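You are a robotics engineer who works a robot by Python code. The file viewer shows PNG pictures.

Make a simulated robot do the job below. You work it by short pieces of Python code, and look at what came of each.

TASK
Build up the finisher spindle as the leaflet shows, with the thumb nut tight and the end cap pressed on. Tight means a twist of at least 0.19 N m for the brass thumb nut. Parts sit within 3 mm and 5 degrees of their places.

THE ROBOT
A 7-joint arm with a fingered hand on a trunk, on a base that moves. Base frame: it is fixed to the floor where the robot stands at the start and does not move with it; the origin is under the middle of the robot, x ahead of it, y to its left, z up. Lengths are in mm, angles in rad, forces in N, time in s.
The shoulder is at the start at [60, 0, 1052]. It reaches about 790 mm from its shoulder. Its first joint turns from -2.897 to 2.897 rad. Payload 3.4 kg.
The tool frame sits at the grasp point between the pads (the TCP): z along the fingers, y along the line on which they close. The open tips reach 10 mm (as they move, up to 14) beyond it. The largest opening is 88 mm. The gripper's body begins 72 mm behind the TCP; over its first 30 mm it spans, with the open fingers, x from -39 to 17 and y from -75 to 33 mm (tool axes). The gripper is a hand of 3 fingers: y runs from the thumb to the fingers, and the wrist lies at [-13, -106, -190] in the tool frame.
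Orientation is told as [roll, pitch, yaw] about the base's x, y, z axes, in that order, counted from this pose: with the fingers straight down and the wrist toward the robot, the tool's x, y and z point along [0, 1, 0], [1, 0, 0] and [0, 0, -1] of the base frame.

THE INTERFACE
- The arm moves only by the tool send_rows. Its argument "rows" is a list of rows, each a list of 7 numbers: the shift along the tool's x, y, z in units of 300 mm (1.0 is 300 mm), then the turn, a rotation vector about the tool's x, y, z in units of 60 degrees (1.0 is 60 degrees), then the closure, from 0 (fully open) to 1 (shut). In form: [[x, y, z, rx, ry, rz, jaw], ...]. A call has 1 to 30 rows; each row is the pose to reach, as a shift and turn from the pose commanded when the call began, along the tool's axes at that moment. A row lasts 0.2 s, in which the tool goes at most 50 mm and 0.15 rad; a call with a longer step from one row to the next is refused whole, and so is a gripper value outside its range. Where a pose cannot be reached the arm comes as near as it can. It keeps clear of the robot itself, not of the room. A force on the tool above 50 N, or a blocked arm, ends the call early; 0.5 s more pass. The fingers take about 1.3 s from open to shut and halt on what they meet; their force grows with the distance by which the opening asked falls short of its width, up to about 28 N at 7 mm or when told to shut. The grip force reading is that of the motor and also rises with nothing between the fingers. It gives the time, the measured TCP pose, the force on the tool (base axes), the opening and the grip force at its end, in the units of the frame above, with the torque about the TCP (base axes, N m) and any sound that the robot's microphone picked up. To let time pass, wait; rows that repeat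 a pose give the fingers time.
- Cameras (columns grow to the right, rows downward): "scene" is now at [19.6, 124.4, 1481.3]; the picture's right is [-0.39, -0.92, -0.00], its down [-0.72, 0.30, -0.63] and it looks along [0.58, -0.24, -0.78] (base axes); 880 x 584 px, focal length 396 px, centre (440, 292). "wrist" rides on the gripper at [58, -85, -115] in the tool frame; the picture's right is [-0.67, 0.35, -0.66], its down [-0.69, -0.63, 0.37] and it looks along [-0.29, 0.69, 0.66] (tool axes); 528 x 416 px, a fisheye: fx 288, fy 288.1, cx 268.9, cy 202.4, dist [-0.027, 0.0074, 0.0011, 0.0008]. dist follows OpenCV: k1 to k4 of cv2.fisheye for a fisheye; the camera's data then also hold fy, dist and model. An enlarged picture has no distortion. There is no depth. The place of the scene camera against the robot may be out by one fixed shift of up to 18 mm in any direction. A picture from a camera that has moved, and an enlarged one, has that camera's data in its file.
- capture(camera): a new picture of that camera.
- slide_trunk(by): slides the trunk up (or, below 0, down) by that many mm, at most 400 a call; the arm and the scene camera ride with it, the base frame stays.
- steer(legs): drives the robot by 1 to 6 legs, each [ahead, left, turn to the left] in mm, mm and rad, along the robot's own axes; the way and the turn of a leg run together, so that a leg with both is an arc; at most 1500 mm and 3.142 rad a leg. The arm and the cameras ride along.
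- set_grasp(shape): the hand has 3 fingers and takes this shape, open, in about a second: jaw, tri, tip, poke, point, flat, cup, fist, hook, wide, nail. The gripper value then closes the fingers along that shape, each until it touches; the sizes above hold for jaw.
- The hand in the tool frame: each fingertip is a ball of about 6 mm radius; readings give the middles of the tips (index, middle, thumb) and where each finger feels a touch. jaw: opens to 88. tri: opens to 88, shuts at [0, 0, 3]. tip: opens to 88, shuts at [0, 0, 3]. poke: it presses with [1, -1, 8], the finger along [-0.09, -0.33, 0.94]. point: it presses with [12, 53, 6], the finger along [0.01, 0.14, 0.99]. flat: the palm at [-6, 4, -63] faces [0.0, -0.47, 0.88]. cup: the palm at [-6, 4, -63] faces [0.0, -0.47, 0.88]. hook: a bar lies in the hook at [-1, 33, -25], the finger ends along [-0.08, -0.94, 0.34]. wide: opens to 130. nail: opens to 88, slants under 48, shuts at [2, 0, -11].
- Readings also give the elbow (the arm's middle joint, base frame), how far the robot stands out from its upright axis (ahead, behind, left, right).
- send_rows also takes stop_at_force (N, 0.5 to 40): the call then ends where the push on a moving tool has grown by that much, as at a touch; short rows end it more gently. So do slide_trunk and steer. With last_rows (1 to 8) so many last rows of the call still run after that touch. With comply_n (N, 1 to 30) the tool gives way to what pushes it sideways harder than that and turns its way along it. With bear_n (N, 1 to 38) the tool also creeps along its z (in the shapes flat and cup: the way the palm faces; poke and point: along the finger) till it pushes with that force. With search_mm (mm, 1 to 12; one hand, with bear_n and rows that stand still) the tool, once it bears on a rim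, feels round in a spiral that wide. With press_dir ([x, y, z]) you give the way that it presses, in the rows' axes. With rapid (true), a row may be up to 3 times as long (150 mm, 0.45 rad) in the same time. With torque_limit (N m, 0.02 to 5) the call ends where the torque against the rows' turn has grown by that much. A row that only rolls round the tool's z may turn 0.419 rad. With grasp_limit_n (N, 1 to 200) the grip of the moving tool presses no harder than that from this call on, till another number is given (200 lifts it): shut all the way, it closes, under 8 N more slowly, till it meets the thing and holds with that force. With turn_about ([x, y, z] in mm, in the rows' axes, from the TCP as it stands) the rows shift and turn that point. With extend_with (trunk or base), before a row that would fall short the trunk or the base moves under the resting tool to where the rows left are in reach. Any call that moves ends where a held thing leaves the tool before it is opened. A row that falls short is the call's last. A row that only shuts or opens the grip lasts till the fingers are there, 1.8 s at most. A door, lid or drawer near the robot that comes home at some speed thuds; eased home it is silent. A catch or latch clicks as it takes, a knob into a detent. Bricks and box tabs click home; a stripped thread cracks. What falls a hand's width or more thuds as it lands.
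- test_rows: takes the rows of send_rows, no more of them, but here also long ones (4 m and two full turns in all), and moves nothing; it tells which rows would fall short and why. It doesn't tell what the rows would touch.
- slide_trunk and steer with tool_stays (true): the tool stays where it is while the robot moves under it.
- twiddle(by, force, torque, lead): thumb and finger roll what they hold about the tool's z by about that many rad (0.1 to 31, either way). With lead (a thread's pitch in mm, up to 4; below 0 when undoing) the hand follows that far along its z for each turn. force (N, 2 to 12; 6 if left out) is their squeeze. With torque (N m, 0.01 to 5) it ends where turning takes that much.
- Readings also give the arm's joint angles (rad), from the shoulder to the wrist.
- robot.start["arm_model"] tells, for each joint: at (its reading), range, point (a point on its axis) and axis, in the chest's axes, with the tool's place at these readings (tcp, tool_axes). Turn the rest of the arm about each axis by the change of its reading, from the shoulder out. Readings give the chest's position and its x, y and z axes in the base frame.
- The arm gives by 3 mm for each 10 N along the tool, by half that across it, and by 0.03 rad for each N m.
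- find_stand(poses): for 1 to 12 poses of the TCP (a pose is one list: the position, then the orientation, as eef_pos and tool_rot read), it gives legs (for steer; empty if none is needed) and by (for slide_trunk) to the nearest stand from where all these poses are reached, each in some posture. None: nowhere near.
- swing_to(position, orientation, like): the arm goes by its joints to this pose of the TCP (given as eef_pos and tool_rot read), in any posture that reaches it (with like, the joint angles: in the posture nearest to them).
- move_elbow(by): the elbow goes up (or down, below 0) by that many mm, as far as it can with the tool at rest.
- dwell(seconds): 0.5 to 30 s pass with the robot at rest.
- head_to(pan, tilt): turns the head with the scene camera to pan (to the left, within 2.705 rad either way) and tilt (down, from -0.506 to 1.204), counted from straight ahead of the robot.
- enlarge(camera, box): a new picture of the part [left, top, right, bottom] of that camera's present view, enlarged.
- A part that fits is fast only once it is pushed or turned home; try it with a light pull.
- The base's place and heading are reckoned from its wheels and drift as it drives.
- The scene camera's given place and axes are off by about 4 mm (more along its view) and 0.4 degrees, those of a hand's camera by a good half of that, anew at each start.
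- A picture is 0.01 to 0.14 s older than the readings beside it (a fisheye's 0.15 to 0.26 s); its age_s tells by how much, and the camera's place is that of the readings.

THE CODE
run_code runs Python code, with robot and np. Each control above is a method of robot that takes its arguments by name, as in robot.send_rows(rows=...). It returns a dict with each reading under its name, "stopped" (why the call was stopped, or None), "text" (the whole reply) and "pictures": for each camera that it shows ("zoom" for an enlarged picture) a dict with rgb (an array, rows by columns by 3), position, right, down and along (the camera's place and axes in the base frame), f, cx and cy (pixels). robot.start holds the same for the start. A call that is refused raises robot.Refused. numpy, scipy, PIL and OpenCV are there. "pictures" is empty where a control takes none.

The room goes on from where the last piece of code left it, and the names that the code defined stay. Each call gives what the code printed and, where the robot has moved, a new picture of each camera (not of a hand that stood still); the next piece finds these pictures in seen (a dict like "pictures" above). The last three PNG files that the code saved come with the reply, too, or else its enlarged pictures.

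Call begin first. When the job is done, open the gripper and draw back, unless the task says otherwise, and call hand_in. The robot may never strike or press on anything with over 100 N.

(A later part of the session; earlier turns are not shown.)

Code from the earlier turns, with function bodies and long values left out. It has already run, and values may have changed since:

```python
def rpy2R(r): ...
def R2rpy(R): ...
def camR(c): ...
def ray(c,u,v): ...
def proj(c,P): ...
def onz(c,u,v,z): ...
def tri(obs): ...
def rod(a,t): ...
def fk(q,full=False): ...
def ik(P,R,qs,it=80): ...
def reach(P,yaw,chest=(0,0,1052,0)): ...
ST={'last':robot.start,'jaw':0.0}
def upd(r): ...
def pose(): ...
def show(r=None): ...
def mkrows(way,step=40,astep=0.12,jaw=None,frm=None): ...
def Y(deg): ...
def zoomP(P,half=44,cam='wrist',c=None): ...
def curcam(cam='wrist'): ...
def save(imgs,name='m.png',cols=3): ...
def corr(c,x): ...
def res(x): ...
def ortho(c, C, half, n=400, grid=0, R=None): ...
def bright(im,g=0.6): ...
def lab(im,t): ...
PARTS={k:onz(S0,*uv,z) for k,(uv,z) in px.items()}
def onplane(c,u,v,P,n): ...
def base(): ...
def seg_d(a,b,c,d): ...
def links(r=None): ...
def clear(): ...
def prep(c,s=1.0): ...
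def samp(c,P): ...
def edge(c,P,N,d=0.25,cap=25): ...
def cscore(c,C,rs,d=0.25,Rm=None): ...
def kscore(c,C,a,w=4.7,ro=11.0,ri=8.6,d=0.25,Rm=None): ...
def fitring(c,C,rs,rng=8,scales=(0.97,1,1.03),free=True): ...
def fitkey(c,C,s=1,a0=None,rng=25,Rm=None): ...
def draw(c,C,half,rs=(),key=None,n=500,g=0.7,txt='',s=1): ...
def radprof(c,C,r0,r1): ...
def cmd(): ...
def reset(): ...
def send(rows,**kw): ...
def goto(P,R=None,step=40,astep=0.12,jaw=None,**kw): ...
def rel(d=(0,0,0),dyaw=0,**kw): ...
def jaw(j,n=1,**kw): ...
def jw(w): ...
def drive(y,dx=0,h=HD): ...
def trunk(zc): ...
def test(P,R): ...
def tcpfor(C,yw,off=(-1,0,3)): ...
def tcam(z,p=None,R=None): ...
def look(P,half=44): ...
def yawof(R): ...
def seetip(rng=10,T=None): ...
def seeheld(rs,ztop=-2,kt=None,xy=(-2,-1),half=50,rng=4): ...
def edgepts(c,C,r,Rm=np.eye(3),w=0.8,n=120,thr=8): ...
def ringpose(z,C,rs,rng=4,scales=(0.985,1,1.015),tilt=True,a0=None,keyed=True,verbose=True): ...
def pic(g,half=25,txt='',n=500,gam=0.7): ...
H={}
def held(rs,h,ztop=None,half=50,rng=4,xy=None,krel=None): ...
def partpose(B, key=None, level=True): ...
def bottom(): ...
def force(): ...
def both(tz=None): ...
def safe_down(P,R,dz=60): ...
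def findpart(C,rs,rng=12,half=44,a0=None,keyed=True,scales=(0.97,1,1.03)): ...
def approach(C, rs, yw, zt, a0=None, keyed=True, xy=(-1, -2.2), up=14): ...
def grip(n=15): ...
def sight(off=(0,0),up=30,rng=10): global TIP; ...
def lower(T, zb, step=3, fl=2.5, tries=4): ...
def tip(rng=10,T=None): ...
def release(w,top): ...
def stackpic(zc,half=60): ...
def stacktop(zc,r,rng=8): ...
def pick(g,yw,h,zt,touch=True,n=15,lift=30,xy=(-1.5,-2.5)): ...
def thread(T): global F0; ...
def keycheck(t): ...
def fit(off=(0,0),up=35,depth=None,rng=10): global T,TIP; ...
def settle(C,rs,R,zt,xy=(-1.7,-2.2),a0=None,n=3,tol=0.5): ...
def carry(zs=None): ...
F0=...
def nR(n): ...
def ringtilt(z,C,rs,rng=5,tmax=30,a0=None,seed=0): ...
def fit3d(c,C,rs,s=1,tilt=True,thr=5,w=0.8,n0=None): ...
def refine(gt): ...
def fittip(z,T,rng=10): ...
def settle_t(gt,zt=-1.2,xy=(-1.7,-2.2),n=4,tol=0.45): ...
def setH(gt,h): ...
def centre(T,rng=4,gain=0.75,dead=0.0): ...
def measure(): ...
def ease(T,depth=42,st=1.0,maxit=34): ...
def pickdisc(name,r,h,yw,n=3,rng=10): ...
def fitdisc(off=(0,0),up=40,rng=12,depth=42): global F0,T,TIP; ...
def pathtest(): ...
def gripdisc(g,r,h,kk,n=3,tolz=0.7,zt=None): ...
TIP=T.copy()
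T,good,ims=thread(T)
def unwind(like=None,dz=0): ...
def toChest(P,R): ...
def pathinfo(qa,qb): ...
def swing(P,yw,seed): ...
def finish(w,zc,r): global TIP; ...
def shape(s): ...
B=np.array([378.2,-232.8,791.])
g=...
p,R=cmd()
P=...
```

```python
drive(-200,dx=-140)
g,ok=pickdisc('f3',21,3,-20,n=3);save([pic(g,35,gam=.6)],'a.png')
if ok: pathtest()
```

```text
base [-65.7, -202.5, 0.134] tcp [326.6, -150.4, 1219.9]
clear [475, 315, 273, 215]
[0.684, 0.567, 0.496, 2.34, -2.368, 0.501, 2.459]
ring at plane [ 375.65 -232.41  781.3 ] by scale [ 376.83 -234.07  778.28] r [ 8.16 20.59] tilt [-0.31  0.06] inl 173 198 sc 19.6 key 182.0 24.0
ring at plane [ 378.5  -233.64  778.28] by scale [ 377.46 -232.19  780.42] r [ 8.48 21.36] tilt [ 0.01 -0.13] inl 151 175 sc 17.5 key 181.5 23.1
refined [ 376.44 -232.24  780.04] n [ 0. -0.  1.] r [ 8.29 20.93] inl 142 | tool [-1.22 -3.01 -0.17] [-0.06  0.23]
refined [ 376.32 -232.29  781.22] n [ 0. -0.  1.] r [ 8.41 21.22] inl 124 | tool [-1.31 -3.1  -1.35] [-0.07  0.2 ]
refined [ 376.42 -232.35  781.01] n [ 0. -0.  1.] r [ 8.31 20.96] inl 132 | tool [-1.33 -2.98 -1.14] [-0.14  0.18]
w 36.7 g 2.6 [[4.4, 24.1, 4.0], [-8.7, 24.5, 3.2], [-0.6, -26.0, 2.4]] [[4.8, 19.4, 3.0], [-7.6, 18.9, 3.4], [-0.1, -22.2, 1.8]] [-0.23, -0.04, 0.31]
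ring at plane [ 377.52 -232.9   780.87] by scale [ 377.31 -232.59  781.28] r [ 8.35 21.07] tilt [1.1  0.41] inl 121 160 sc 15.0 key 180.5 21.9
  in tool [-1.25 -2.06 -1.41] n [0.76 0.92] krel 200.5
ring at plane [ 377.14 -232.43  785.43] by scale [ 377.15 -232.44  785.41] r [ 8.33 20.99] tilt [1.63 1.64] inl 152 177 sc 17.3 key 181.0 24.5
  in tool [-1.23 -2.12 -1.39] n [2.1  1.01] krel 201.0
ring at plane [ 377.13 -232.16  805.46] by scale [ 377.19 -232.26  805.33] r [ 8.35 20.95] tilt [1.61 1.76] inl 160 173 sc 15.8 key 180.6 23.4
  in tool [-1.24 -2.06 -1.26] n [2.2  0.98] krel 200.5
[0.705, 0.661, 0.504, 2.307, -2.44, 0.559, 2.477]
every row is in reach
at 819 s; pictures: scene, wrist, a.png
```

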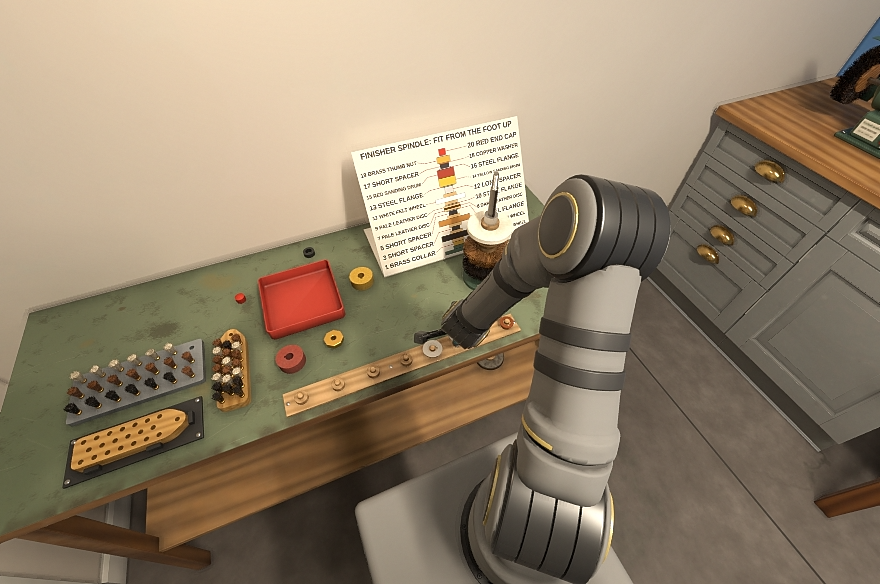

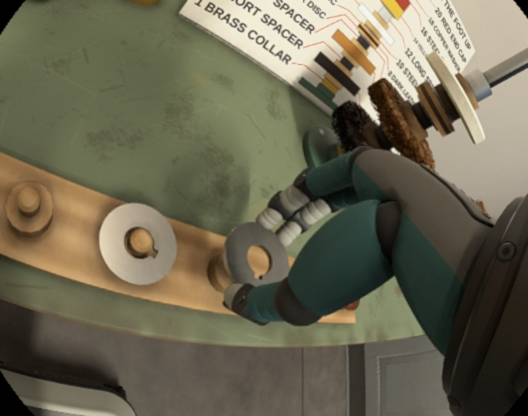

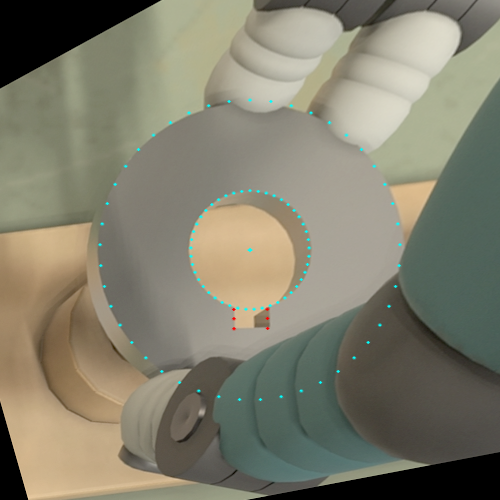

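```python
carry();ok=fitdisc((0,0),40,14);print(ST['last']['joint angles'])
```

```text
[554, 311, 268, 209]
ring at plane [ 551.42 -353.63 1107.54] by scale [ 551.42 -353.63 1107.53] r [ 8.36 20.97] tilt [0.09 0.01] inl 142 169 sc 17.1 key 186.2 10.2
  in tool [-1.46 -2.04 -1.26] n [2.27 1.02] krel 200.0
tip plane [ 547.58 -351.9  1064.5 ] scale [ 547.48 -351.78 1064.76] r [4.95] inl 83 inner 0.8
key seen at 187.2 24.6
ring at plane [ 547.49 -351.87 1069.69] by scale [ 547.48 -351.86 1069.7 ] r [ 8.35 20.98] tilt [0.04 0.01] inl 143 177 sc 17.2 key 186.7 20.9
  in tool [-1.46 -2.04 -1.27] n [2.31 1.07] krel 200.0
tip plane [ 547.47 -354.07 1064.65] scale [ 546.77 -353.31 1065.83] r [4.99] inl 71 inner 3.4
   tip - top [-0.65 -1.52 -3.99] move [-0.64 -1.31] True
   bottom [ 547.5  -353.07 1060.15] depth 5.6 F [ 0.1  -0.57 -0.05] T [0.02, -0.04, 0.0]
ring at plane [ 547.49 -353.07 1063.15] by scale [ 547.47 -353.05 1063.18] r [ 8.34 20.99] tilt [ 0.04 -0.05] inl 135 177 sc 17.5 key 186.6 22.8
  in tool [-1.45 -2.07 -1.3 ] n [2.27 1.08] krel 200.0
tip plane [ 547.13 -352.76 1065.72] scale [ 546.9  -352.52 1066.08] r [4.96] inl 89 inner 1.5
   tip - top [-0.55  0.51  2.87] move [-0.42  0.38] True
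   bottom [ 547.22 -352.7  1049.12] depth 16.9 F [ 0.25 -0.11 -0.02] T [0.0, 0.0, -0.02]
ring at plane [ 547.22 -352.69 1052.12] by scale [ 547.26 -352.73 1052.06] r [ 8.38 20.96] tilt [-0.02  0.02] inl 109 150 sc 15.8 key 186.6 21.7
  in tool [-1.46 -2.02 -1.24] n [2.33 1.02] krel 200.0
tip plane [ 548.13 -353.07 1066.05] scale [ 548.03 -352.97 1066.18] r [4.95] inl 97 inner 1.8
   tip - top [ 0.78 -0.25 14.11] move [ 0.57 -0.14] True
ring at plane [ 547.73 -352.81 1052.01] by scale [ 547.74 -352.82 1051.99] r [ 8.37 20.97] tilt [-0.04  0.02] inl 108 151 sc 15.9 key 186.6 22.0
  in tool [-1.47 -2.01 -1.21] n [2.33 1.  ] krel 200.0
tip plane [ 548.47 -353.02 1066.17] scale [ 548.54 -353.09 1066.07] r [4.94] inl 99 inner 1.8
   tip - top [ 0.79 -0.26 14.09] move [ 0.57 -0.14] True
ring at plane [ 548.28 -353.06 1052.02] by scale [ 548.29 -353.07 1052.01] r [ 8.37 20.97] tilt [-0.01  0.04] inl 97 147 sc 15.4 key 186.6 24.1
  in tool [-1.48 -1.98 -1.2 ] n [2.36 1.02] krel 200.0
tip plane [ 547.8  -352.17 1066.08] scale [ 547.92 -352.29 1065.92] r [4.93] inl 84 inner 1.9
   tip - top [-0.38  0.79 13.93] move [-0.23  0.56] True
   bottom [ 548.13 -353.07 1036.13] depth 29.8 F [ 0.18 -0.21 -0.13] T [-0.03, 0.03, 0.01]
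  depth 30.8 F [-0.18 -0.47  0.03] shift [-0.05  0.08  0.12] dn [0.01 0.05] inl 101 mv [0. 0.]
  depth 31.9 F [ 0.06 -0.36 -0.36] shift [-0.47  1.01  1.2 ] dn [-0.2   0.75] inl 87 mv [0. 0.]
  depth 32.9 F [ 0.29 -0.1  -0.31] shift [-0.09  0.13  0.2 ] dn [ 0.01 -0.16] inl 117 mv [0. 0.]
  depth 33.7 F [ 0.28 -0.01 -0.14] shift [-0.09  0.15  0.21] dn [-0.06 -0.1 ] inl 111 mv [0. 0.]
  depth 34.7 F [-0.17 -0.69  0.55] shift [ 0.46 -1.16 -1.64] dn [2.63 4.08] inl 80 mv [-0.27 -0.42]
  depth 34.4 F [ 0.47 -0.17 -0.45] shift [-0.15 -0.04 -0.22] dn [-0.54  0.49] inl 93 mv [0. 0.]
  depth 35.5 F [ 0.36 -0.34 -0.2 ] shift [ 0.02 -0.32 -0.48] dn [-0.12 -0.49] inl 86 mv [0. 0.]
  depth 36.5 F [ 0.63 -0.68  0.02] shift [-0.17 -0.11  0.11] dn [-0.53 -0.73] inl 105 mv [ 0.34 -0.37]
  depth 37.0 F [ 0.04 -0.58 -0.04] shift [-0.34  0.56  1.07] dn [-2.16 -0.04] inl 77 mv [0.5  0.01]
  depth 37.2 F [-0.04 -0.1  -0.35] shift [ 0.26 -0.44  0.27] dn [-0.01 -1.12] inl 103 mv [0. 0.]
  depth 38.2 F [-1.23  0.12  0.13] shift [-0.12 -0.5   0.72] dn [-0.44 -0.37] inl 73 mv [-0.5   0.05]
  depth 38.7 F [ 0.03 -0.2  -0.2 ] shift [-0.61  0.33  1.08] dn [-1.28  1.52] inl 88 mv [ 0.32 -0.38]
  depth 40.1 F [ 0.11 -0.09  0.04] shift [ 0.37 -1.92 -2.49] dn [-0.36 -1.13] inl 66 mv [0. 0.]
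  depth 41.9 F [ 0.19 -0.39 -0.4 ] shift [-0.2  -1.63 -1.25] dn [-0.49 -2.07] inl 85 mv [0.12 0.49]
  depth 43.1 F [ 0.36  0.19 -0.08] shift [-0.92 -0.13  0.35] dn [-2.   -0.52] inl 87 mv [0.48 0.13]
OK
[0.642, 0.588, 0.253, 1.349, -0.073, 0.562, -0.051]
at 859 s; pictures: scene, wrist, a.png
```

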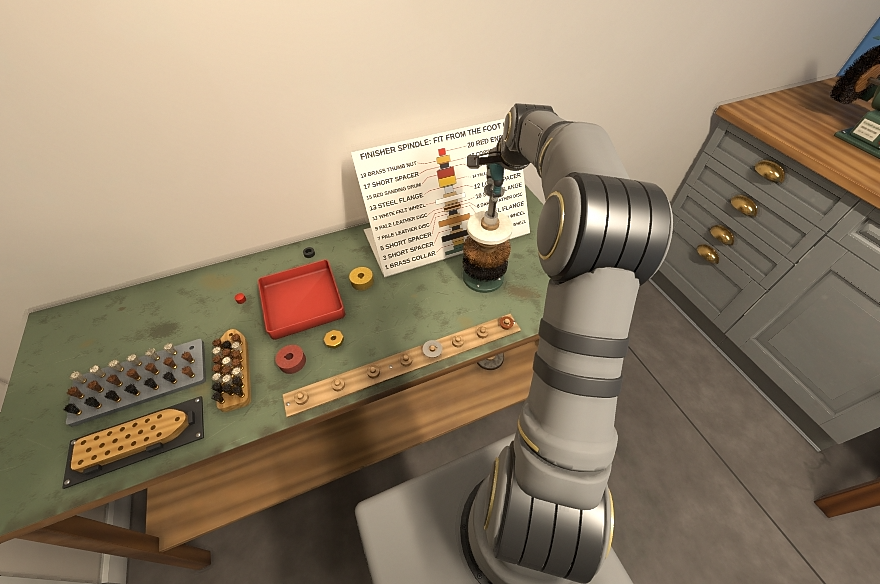

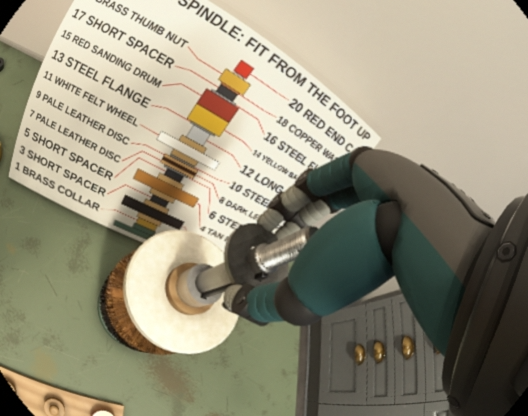

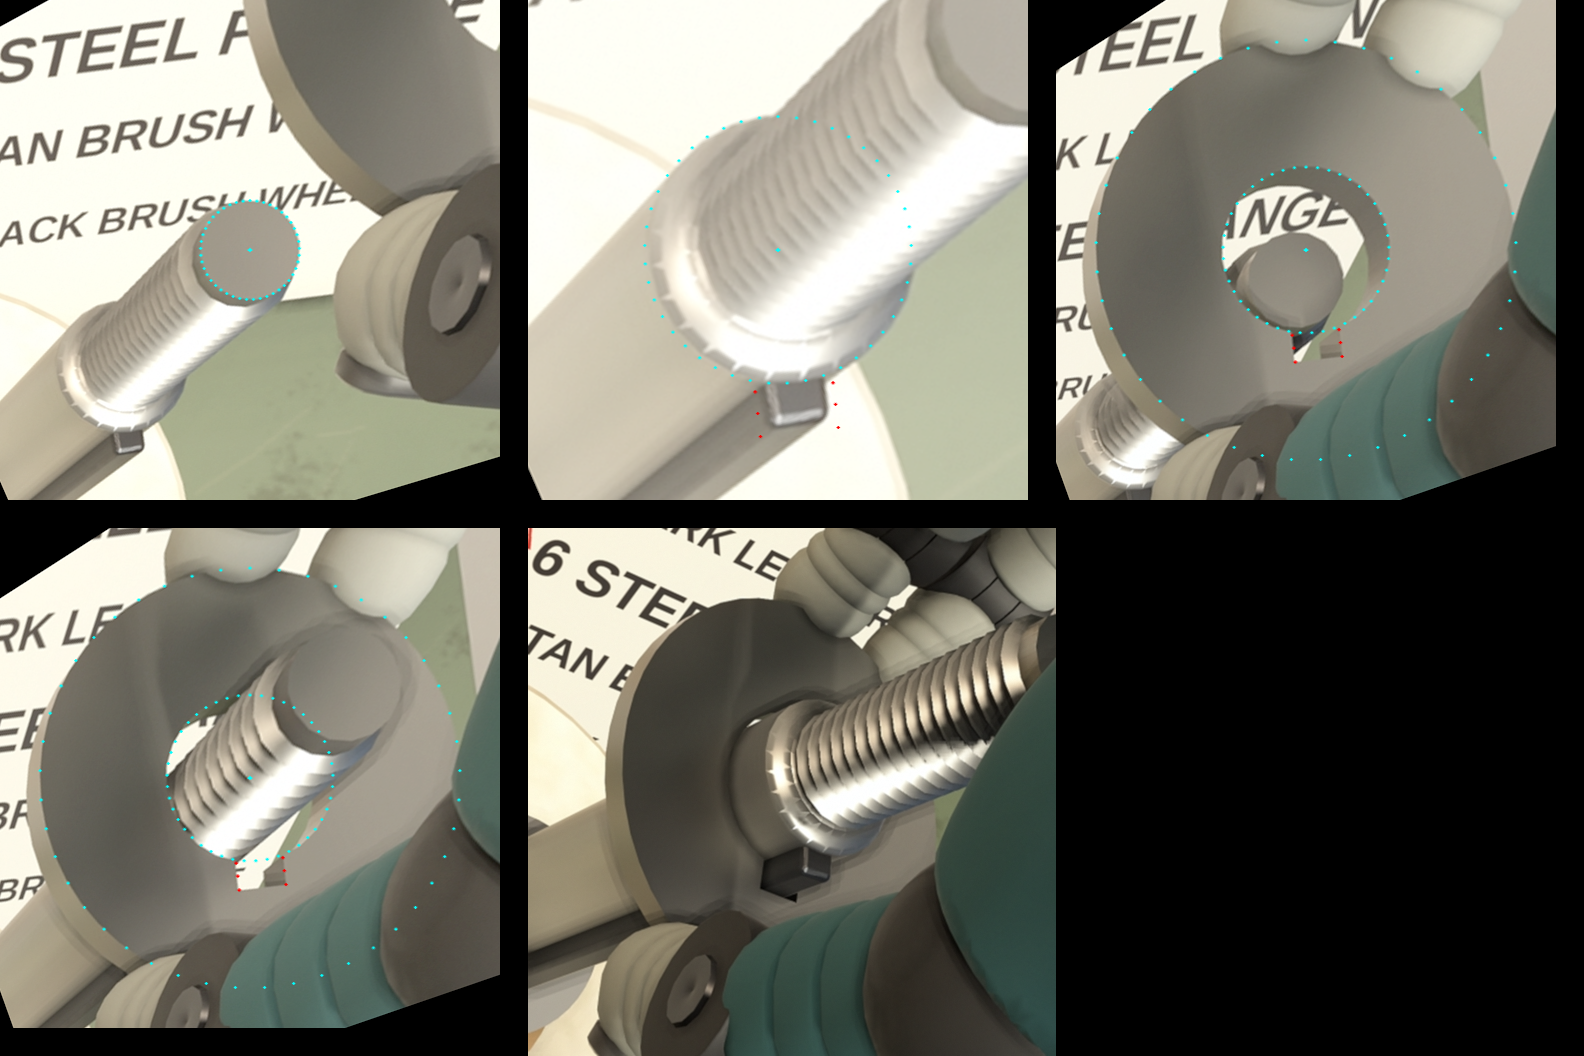

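```python
ims=finish(56,969,21)
goto([420,-200,1125],10,jaw=jw(72))
drive(-190,dx=-30)
C=PARTS['yel']+[1,5,0];C[2]=785
goto([C[0]-40,C[1],1050],10)
if safe_down(C+[-15,0,55],10):
    print(ST['last']['joint angles'])
    g=findpart(C,[8.3,28],12,50);ims+=[pic(g,40)]
save(ims,'a.png')
```

```text
released []
ring at plane [ 544.72 -350.16  969.  ] by scale [ 545.22 -350.73  967.64] r [20.89] tilt [-1.52  2.54] inl 71 92 sc 17.3 key None 0.0
base [39.5, -187.1, 0.135] tcp [523.9, -187.3, 1124.1]
clear [395, 271, 271, 274]
[-0.143, 0.73, -0.066, 1.77, -0.401, -0.005, 0.469]
ring at plane [609.68 -58.68 785.  ] by scale [610.57 -59.06 783.51] r [ 8.24 27.75] tilt [ 0.12 -0.02] inl 231 238 sc 23.8 key 178.0 25.0
at 872 s; pictures: scene, wrist, a.png
```

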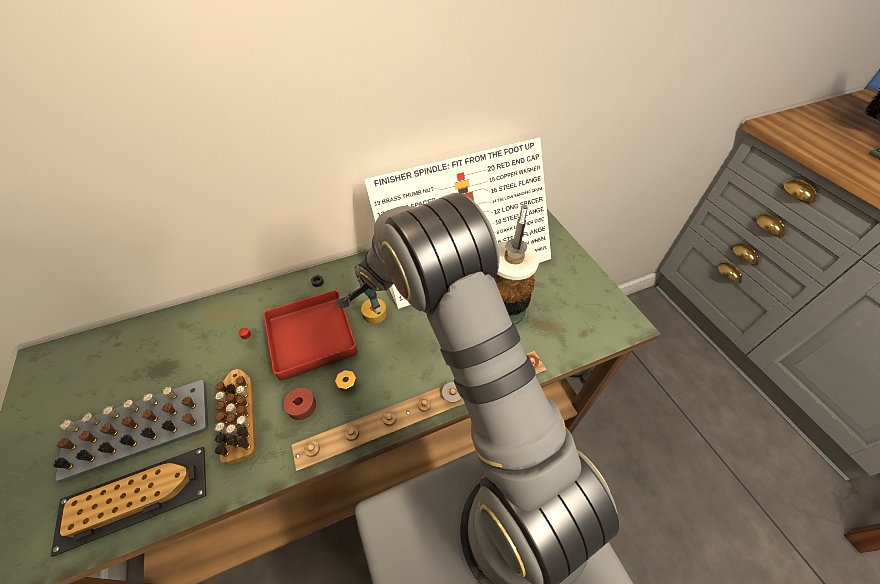

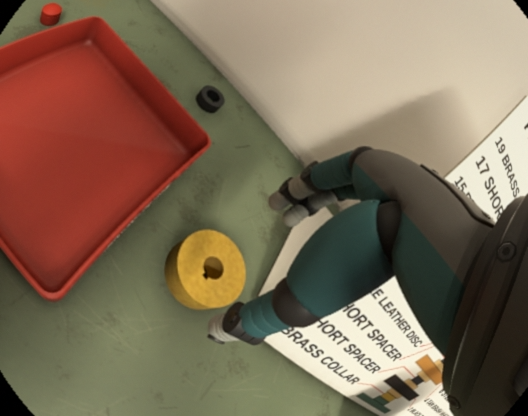

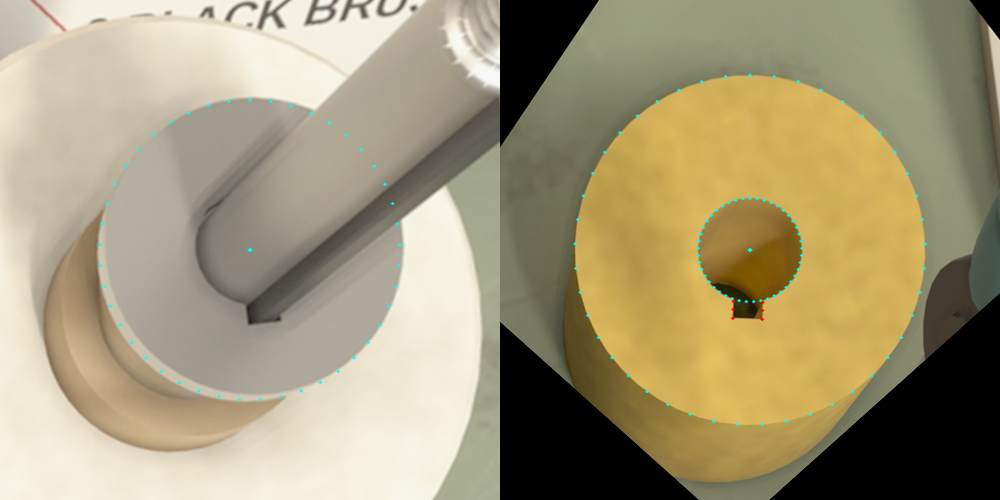

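```python
g=pick(g,10,24,-6,touch=False,n=12);print(ST['last']['joint angles'])
p,R=cmd();P,R2=partpose(TIP+[0,0,25]);d=R2@np.array([15,-22,0])
print(robot.test_rows(rows=mkrows([([p[0]-30,p[1],1135],R),(P-d,R2),(P,R2),(P-[0,0,95],R2)],step=50,astep=.2,frm=cmd()))['text'])
save([pic(g,35)],'a.png')
```

```text
ring at plane [613.24 -58.87 783.51] by scale [611.57 -58.07 785.67] r [ 8.49 28.49] tilt [0.2 0. ] inl 175 183 sc 17.6 key 178.0 25.0
ring at plane [614.76 -57.15 785.67] by scale [613.47 -56.55 787.13] r [ 8.46 28.37] tilt [ 0.29 -0.03] inl 165 169 sc 15.8 key 178.0 24.9
pre-grip in tool [-0.46 -0.37 -7.89]
w 48.7 g 11.5 [[4.6, 29.3, 3.3], [-8.8, 29.0, 3.4], [-0.1, -33.4, 2.5]] [[5.1, 25.3, 3.3], [-8.2, 24.7, 2.5], [0.2, -29.2, 3.2]] [0.34, 0.25, 0.04]
F [ 0.2   0.04 -0.53]
ring at plane [612.27 -56.15 816.51] by scale [611.64 -55.84 817.26] r [ 8.39 28.19] tilt [0.06 0.43] inl 182 187 sc 17.8 key 177.0 24.9
  in tool [-0.45 -3.83 -6.76] n [0.36 0.19] krel 167.0
[-0.159, 0.846, -0.089, 1.691, -0.38, -0.044, 0.464]
every row is in reach
fingertips at the last pose, as now bent (base frame): [[577.0, -337.0, 1008.0], [582.0, -351.0, 1008.0], [520.0, -363.0, 1008.0]]
at 880 s; pictures: scene, wrist, a.png
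```

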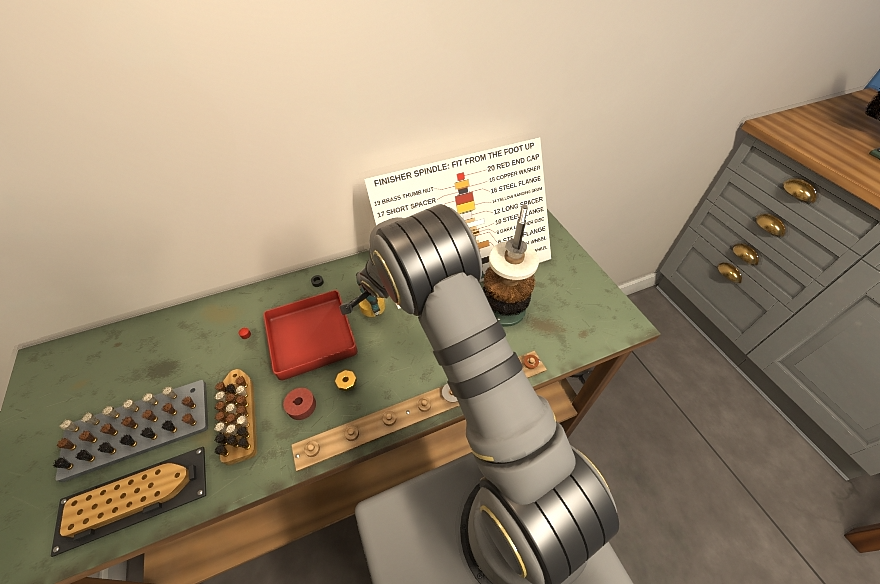

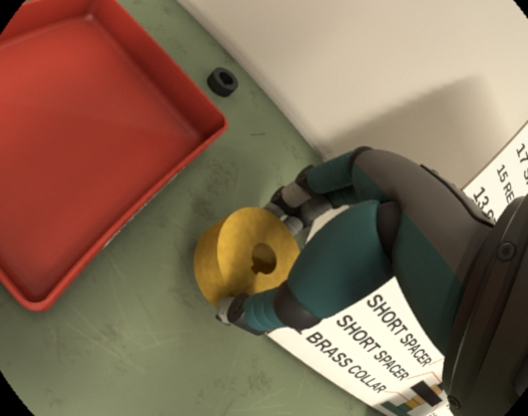

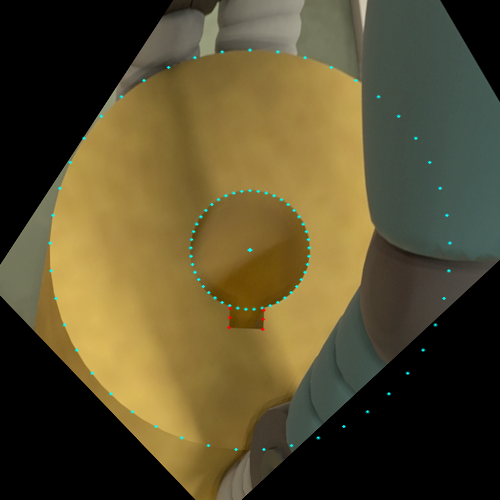

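```python
p,R=cmd();goto([p[0]-30,p[1],1135],step=30)
ok=fit((12,-18),28,depth=66,rng=14)
```

```text
ring at plane [ 570.94 -358.89 1116.19] by scale [ 570.95 -358.9  1116.17] r [ 8.32 27.99] tilt [ 0.32 -0.74] inl 166 174 sc 18.2 key 187.7 25.0
  in tool [-0.96 -3.75 -6.74] n [-0.43  0.2 ] krel 168.0
tip plane [ 547.79 -352.75 1064.5 ] scale [ 547.28 -352.6  1065.58] r [4.97] inl 77 inner 1.1
key seen at 188.2 24.1
   bottom [ 547.47 -352.9  1040.44] depth 24.6 F [-0.34 -0.45  0.1 ] T [0.01, -0.04, -0.03]
ring at plane [ 547.43 -352.55 1064.44] by scale [ 547.27 -352.5  1064.61] r [ 8.33 28.04] tilt [ 0.12 -0.12] inl 165 177 sc 18.2 key 185.7 24.9
  in tool [-0.52 -3.81 -6.91] n [-0.57  0.27] krel 167.0
tip plane [ 548.71 -353.2  1065.04] scale [ 547.66 -352.86 1066.17] r [4.99] inl 122 inner 0.9
   tip - top [ 0.49 -0.39  1.44] move [ 0.31 -0.28] True
STOPPED: stopped in row 7: the force on the tool changed by as much as was asked; the commanded pose now lies on the row's line, as far along as the tool got
   bottom [ 547.01 -353.16 1031.81] depth 34.2 F [0.66 0.36 1.11] T [0.04, -0.02, -0.02]
NOT OK
at 895 s; pictures: scene, wrist, a.png
```

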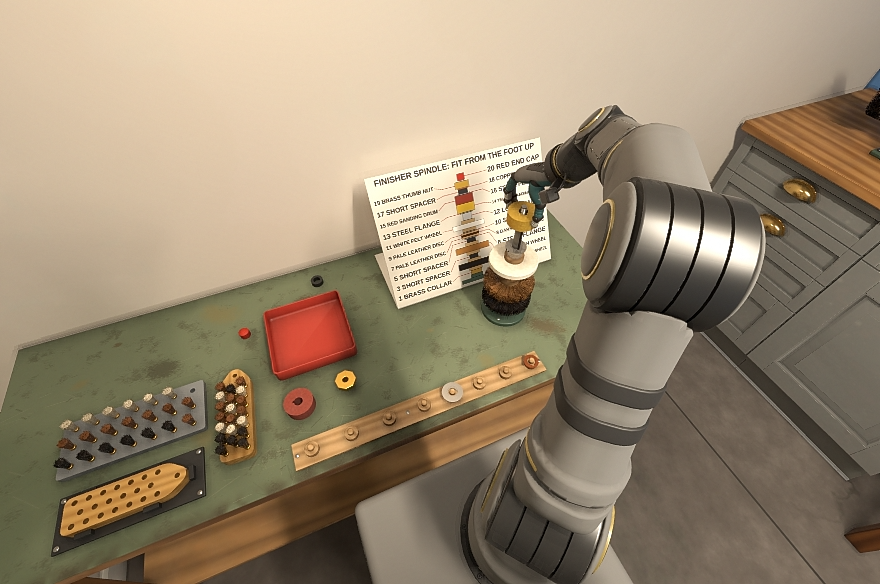

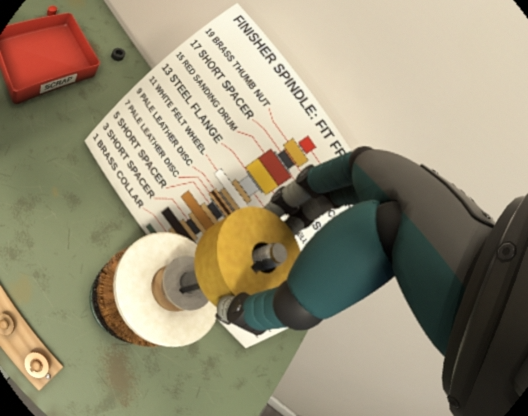

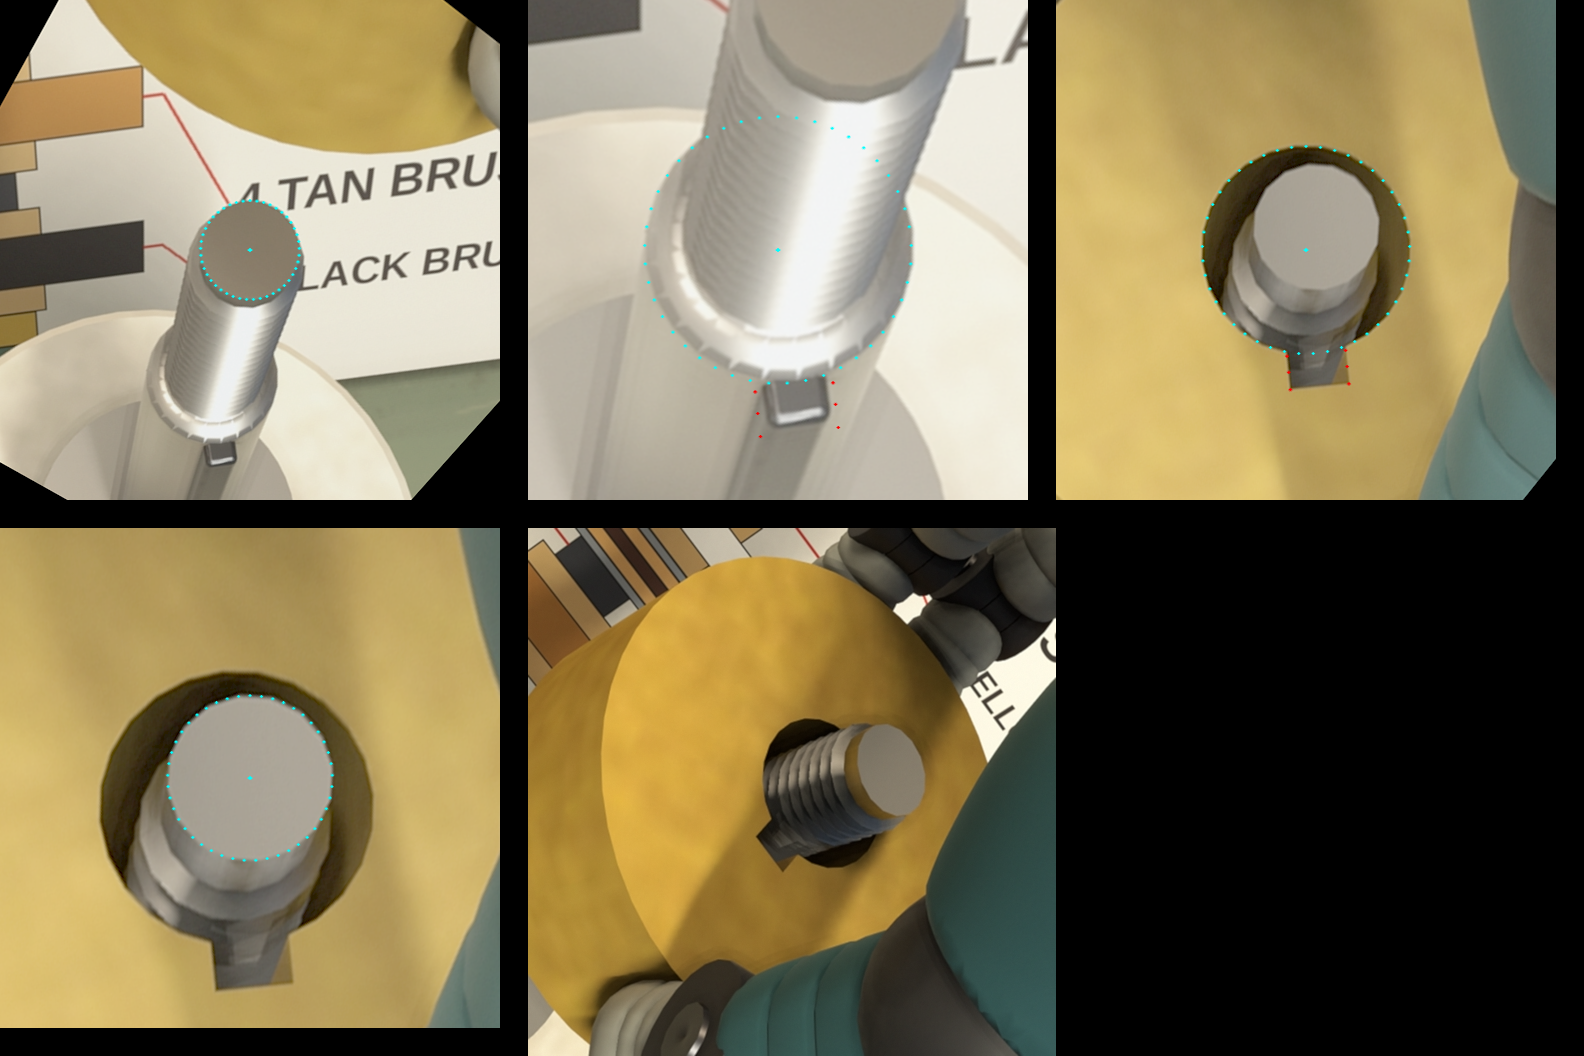

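```python
rel([0.6,0.35,0.3],dyaw=0.7)
ok=lower(T,T[2]-66,step=2,fl=3.5,tries=5);print(ok)
save([look(cmd()[0],60)['rgb']],'a.png')
```

```text
bottom [ 547.87 -352.76 1000.  ] depth 66.1 F [-0.26 -0.48  0.37] T [-0.02, -0.01, 0.0]
True
at 900 s; pictures: scene, wrist, a.png
```

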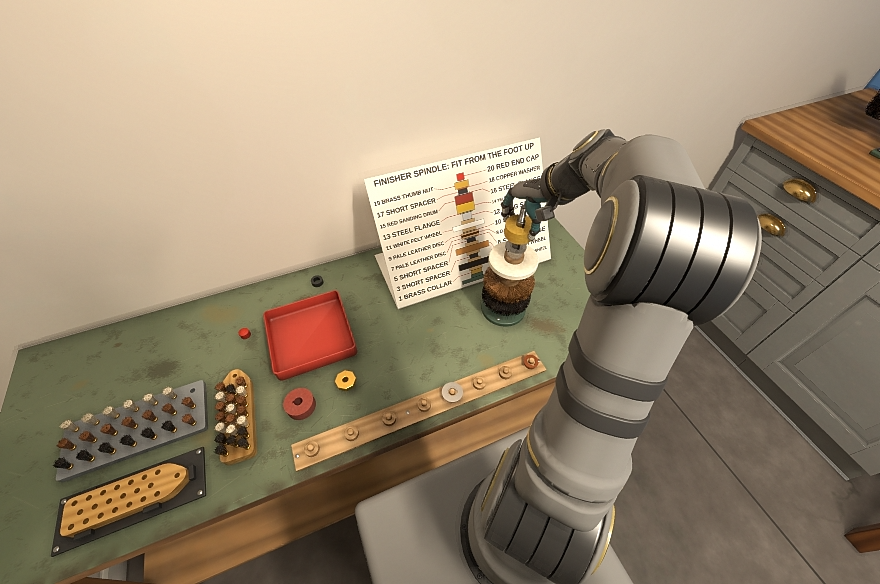

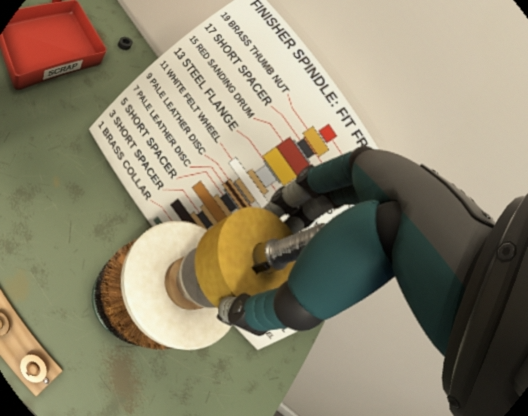

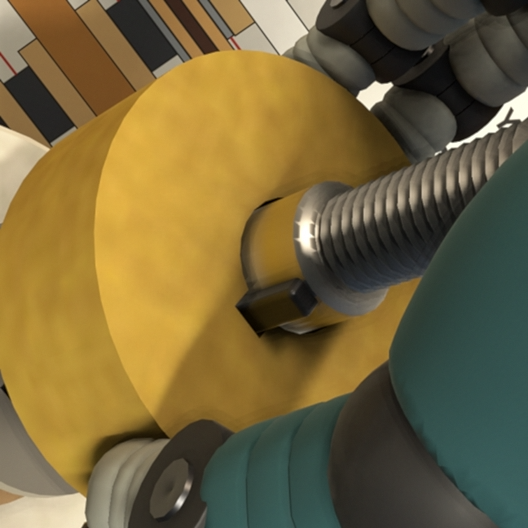

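```python
ims=finish(72,993,28)
C=PARTS['red']+[-2,6,0];C[2]=785
goto([C[0],C[1],1100],-60,jaw=jw(72))
if safe_down(C+[0,0,55],-60):
    print(ST['last']['joint angles'])
    g=findpart(C,[8.3,28],12,50);ims+=[pic(g,40)]
    if g['inl']>150:
        g=pick(g,-60,24,-6,touch=False,n=12);print(ST['last']['joint angles']);ims+=[pic(g,35)]
        p,R=cmd();P,R2=partpose(TIP+[0,0,25]);d=R2@np.array([15,-22,0])
        print(robot.test_rows(rows=mkrows([([p[0],p[1],1135],R),(P-d,R2),(P,R2),(P-[0,0,95],R2)],step=50,astep=.2,frm=cmd()))['text'])
save(ims,'a.png')
```

```text
released []
ring at plane [ 546.15 -350.86  993.  ] by scale [ 546.69 -351.47  991.69] r [27.85] tilt [0.51 0.04] inl 103 112 sc 21.4 key None 0.0
clear [420, 422, 547, 489]
[-0.379, 1.019, 0.644, 1.454, -1.117, 1.435, 2.583]
ring at plane [428.08 122.33 785.  ] by scale [428.06 122.12 784.65] r [ 8.3  27.94] tilt [-0.07 -0.3 ] inl 213 221 sc 21.7 key 81.5 25.0
ring at plane [428.93 120.69 784.65] by scale [428.95 120.95 784.96] r [ 8.34 28.06] tilt [-0.09 -0.3 ] inl 191 194 sc 20.1 key 81.5 25.0
ring at plane [428.01 122.41 784.96] by scale [427.93 121.75 784.24] r [ 8.26 27.81] tilt [-0.02 -0.28] inl 182 184 sc 19.0 key 81.5 25.0
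pre-grip in tool [-2.4  -3.59 -4.98]
w 49.1 g 12.4 [[5.6, 29.6, 2.9], [-8.9, 29.4, 3.6], [0.1, -31.5, 3.3]] [[4.2, 26.6, 2.9], [-9.5, 26.3, 4.0], [-0.3, -28.3, 3.1]] [0.04, 0.08, 0.15]
F [ 0.07 -0.18 -0.52]
ring at plane [427.69 119.32 814.46] by scale [427.96 121.86 817.09] r [ 8.53 28.69] tilt [-0.15 -0.13] inl 167 171 sc 17.6 key 81.1 25.0
  in tool [-1.23 -2.49 -8.63] n [-0.25  0.04] krel 141.0
[-0.396, 1.087, 0.616, 1.445, -1.15, 1.391, 2.625]
every row is in reach
fingertips at the last pose, as now bent (base frame): [[563.0, -327.0, 1007.0], [573.0, -338.0, 1007.0], [523.0, -375.0, 1007.0]]
at 921 s; pictures: scene, wrist, a.png
```

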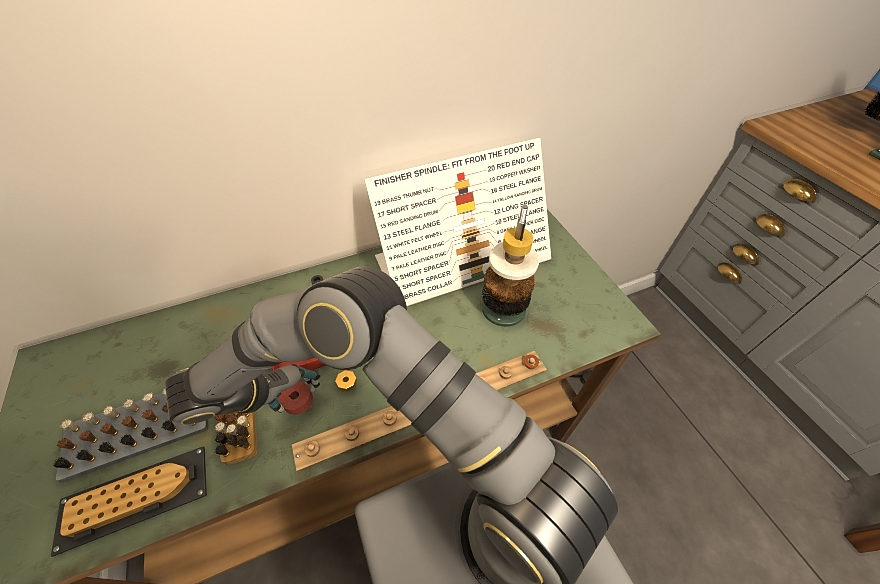

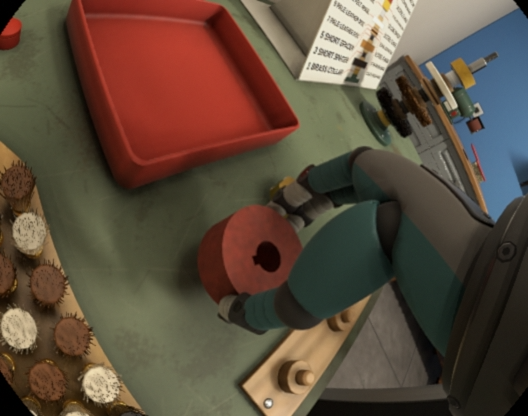

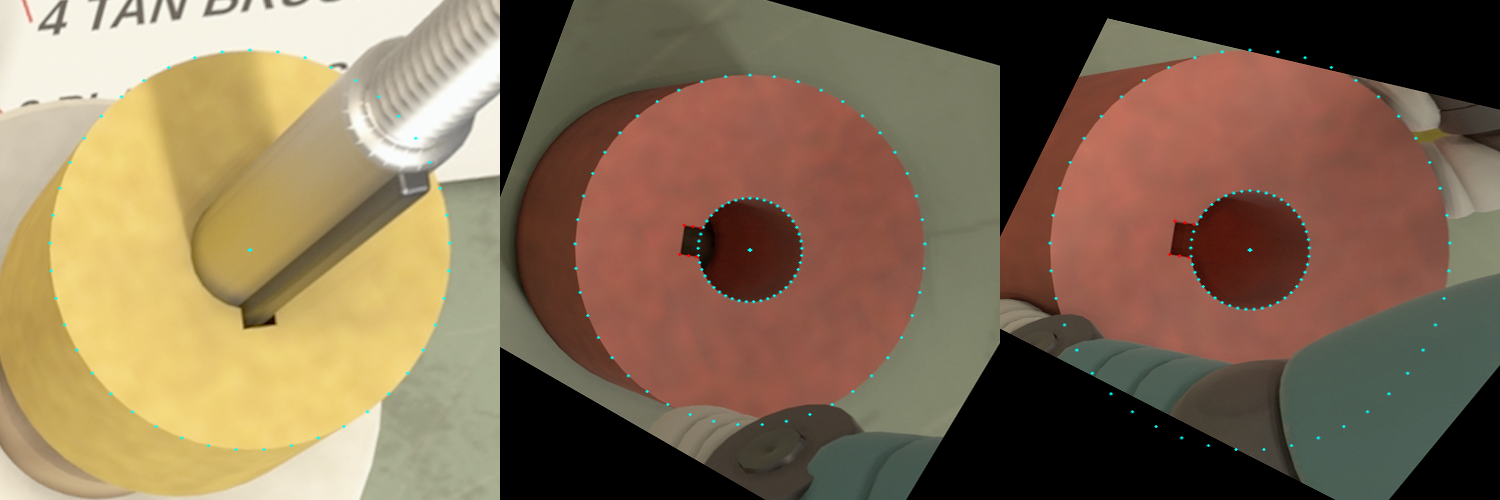

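```python
def lower(T,zb,step=3,fl=2.5,tries=4):
    for i in range(tries):
        b=bottom()
        if b[2]-zb<0.5:return True
        r=rel([0,0,zb-b[2]],step=step,stop_at_force=fl)
        f=force()-F0;b=bottom();print('   bottom',b,'depth',round(T[2]-b[2],1),'F',f,'T',ST['last']['torque'])
        if not r['stopped']:return True
        fh=np.hypot(*f[:2])
        if fh>0.55: rel(np.r_[f[:2]/fh*(1.3 if T[2]-b[2]<30 else 0.6),0.3])
        elif f[2]>1.0: return False
    return False
carry();ok=fit((12,-18),28,depth=65,rng=14)
```

```text
[429, 431, 545, 486]
ring at plane [ 568.89 -348.41 1116.49] by scale [ 568.96 -348.4  1116.42] r [ 8.31 27.98] tilt [0.27 0.11] inl 167 179 sc 17.8 key 186.6 25.0
  in tool [-1.15 -2.38 -8.56] n [-0.35  0.33] krel 141.0
tip plane [ 549.99 -353.49 1064.5 ] scale [ 549.25 -353.6  1065.89] r [4.98] inl 71 inner 0.8
key seen at 190.2 23.2
   bottom [ 549.31 -353.65 1040.49] depth 24.7 F [-0.46 -0.29  0.19] T [0.0, 0.03, 0.0]
ring at plane [ 549.31 -353.66 1064.49] by scale [ 549.38 -353.65 1064.42] r [ 8.32 27.97] tilt [ 0.05 -0.04] inl 171 176 sc 17.9 key 187.2 24.4
  in tool [-1.19 -2.34 -8.5 ] n [-0.39  0.33] krel 141.5
tip plane [ 549.82 -353.22 1065.2 ] scale [ 548.62 -353.43 1066.41] r [5.] inl 122 inner 0.9
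   tip - top [-0.64  0.24  1.87] move [-0.41  0.19] True
   bottom [ 548.82 -353.53 1001.53] depth 64.8 F [-0.01 -0.02  0.58] T [0.03, 0.02, -0.03]
OK
at 940 s; pictures: scene, wrist, a.png
```

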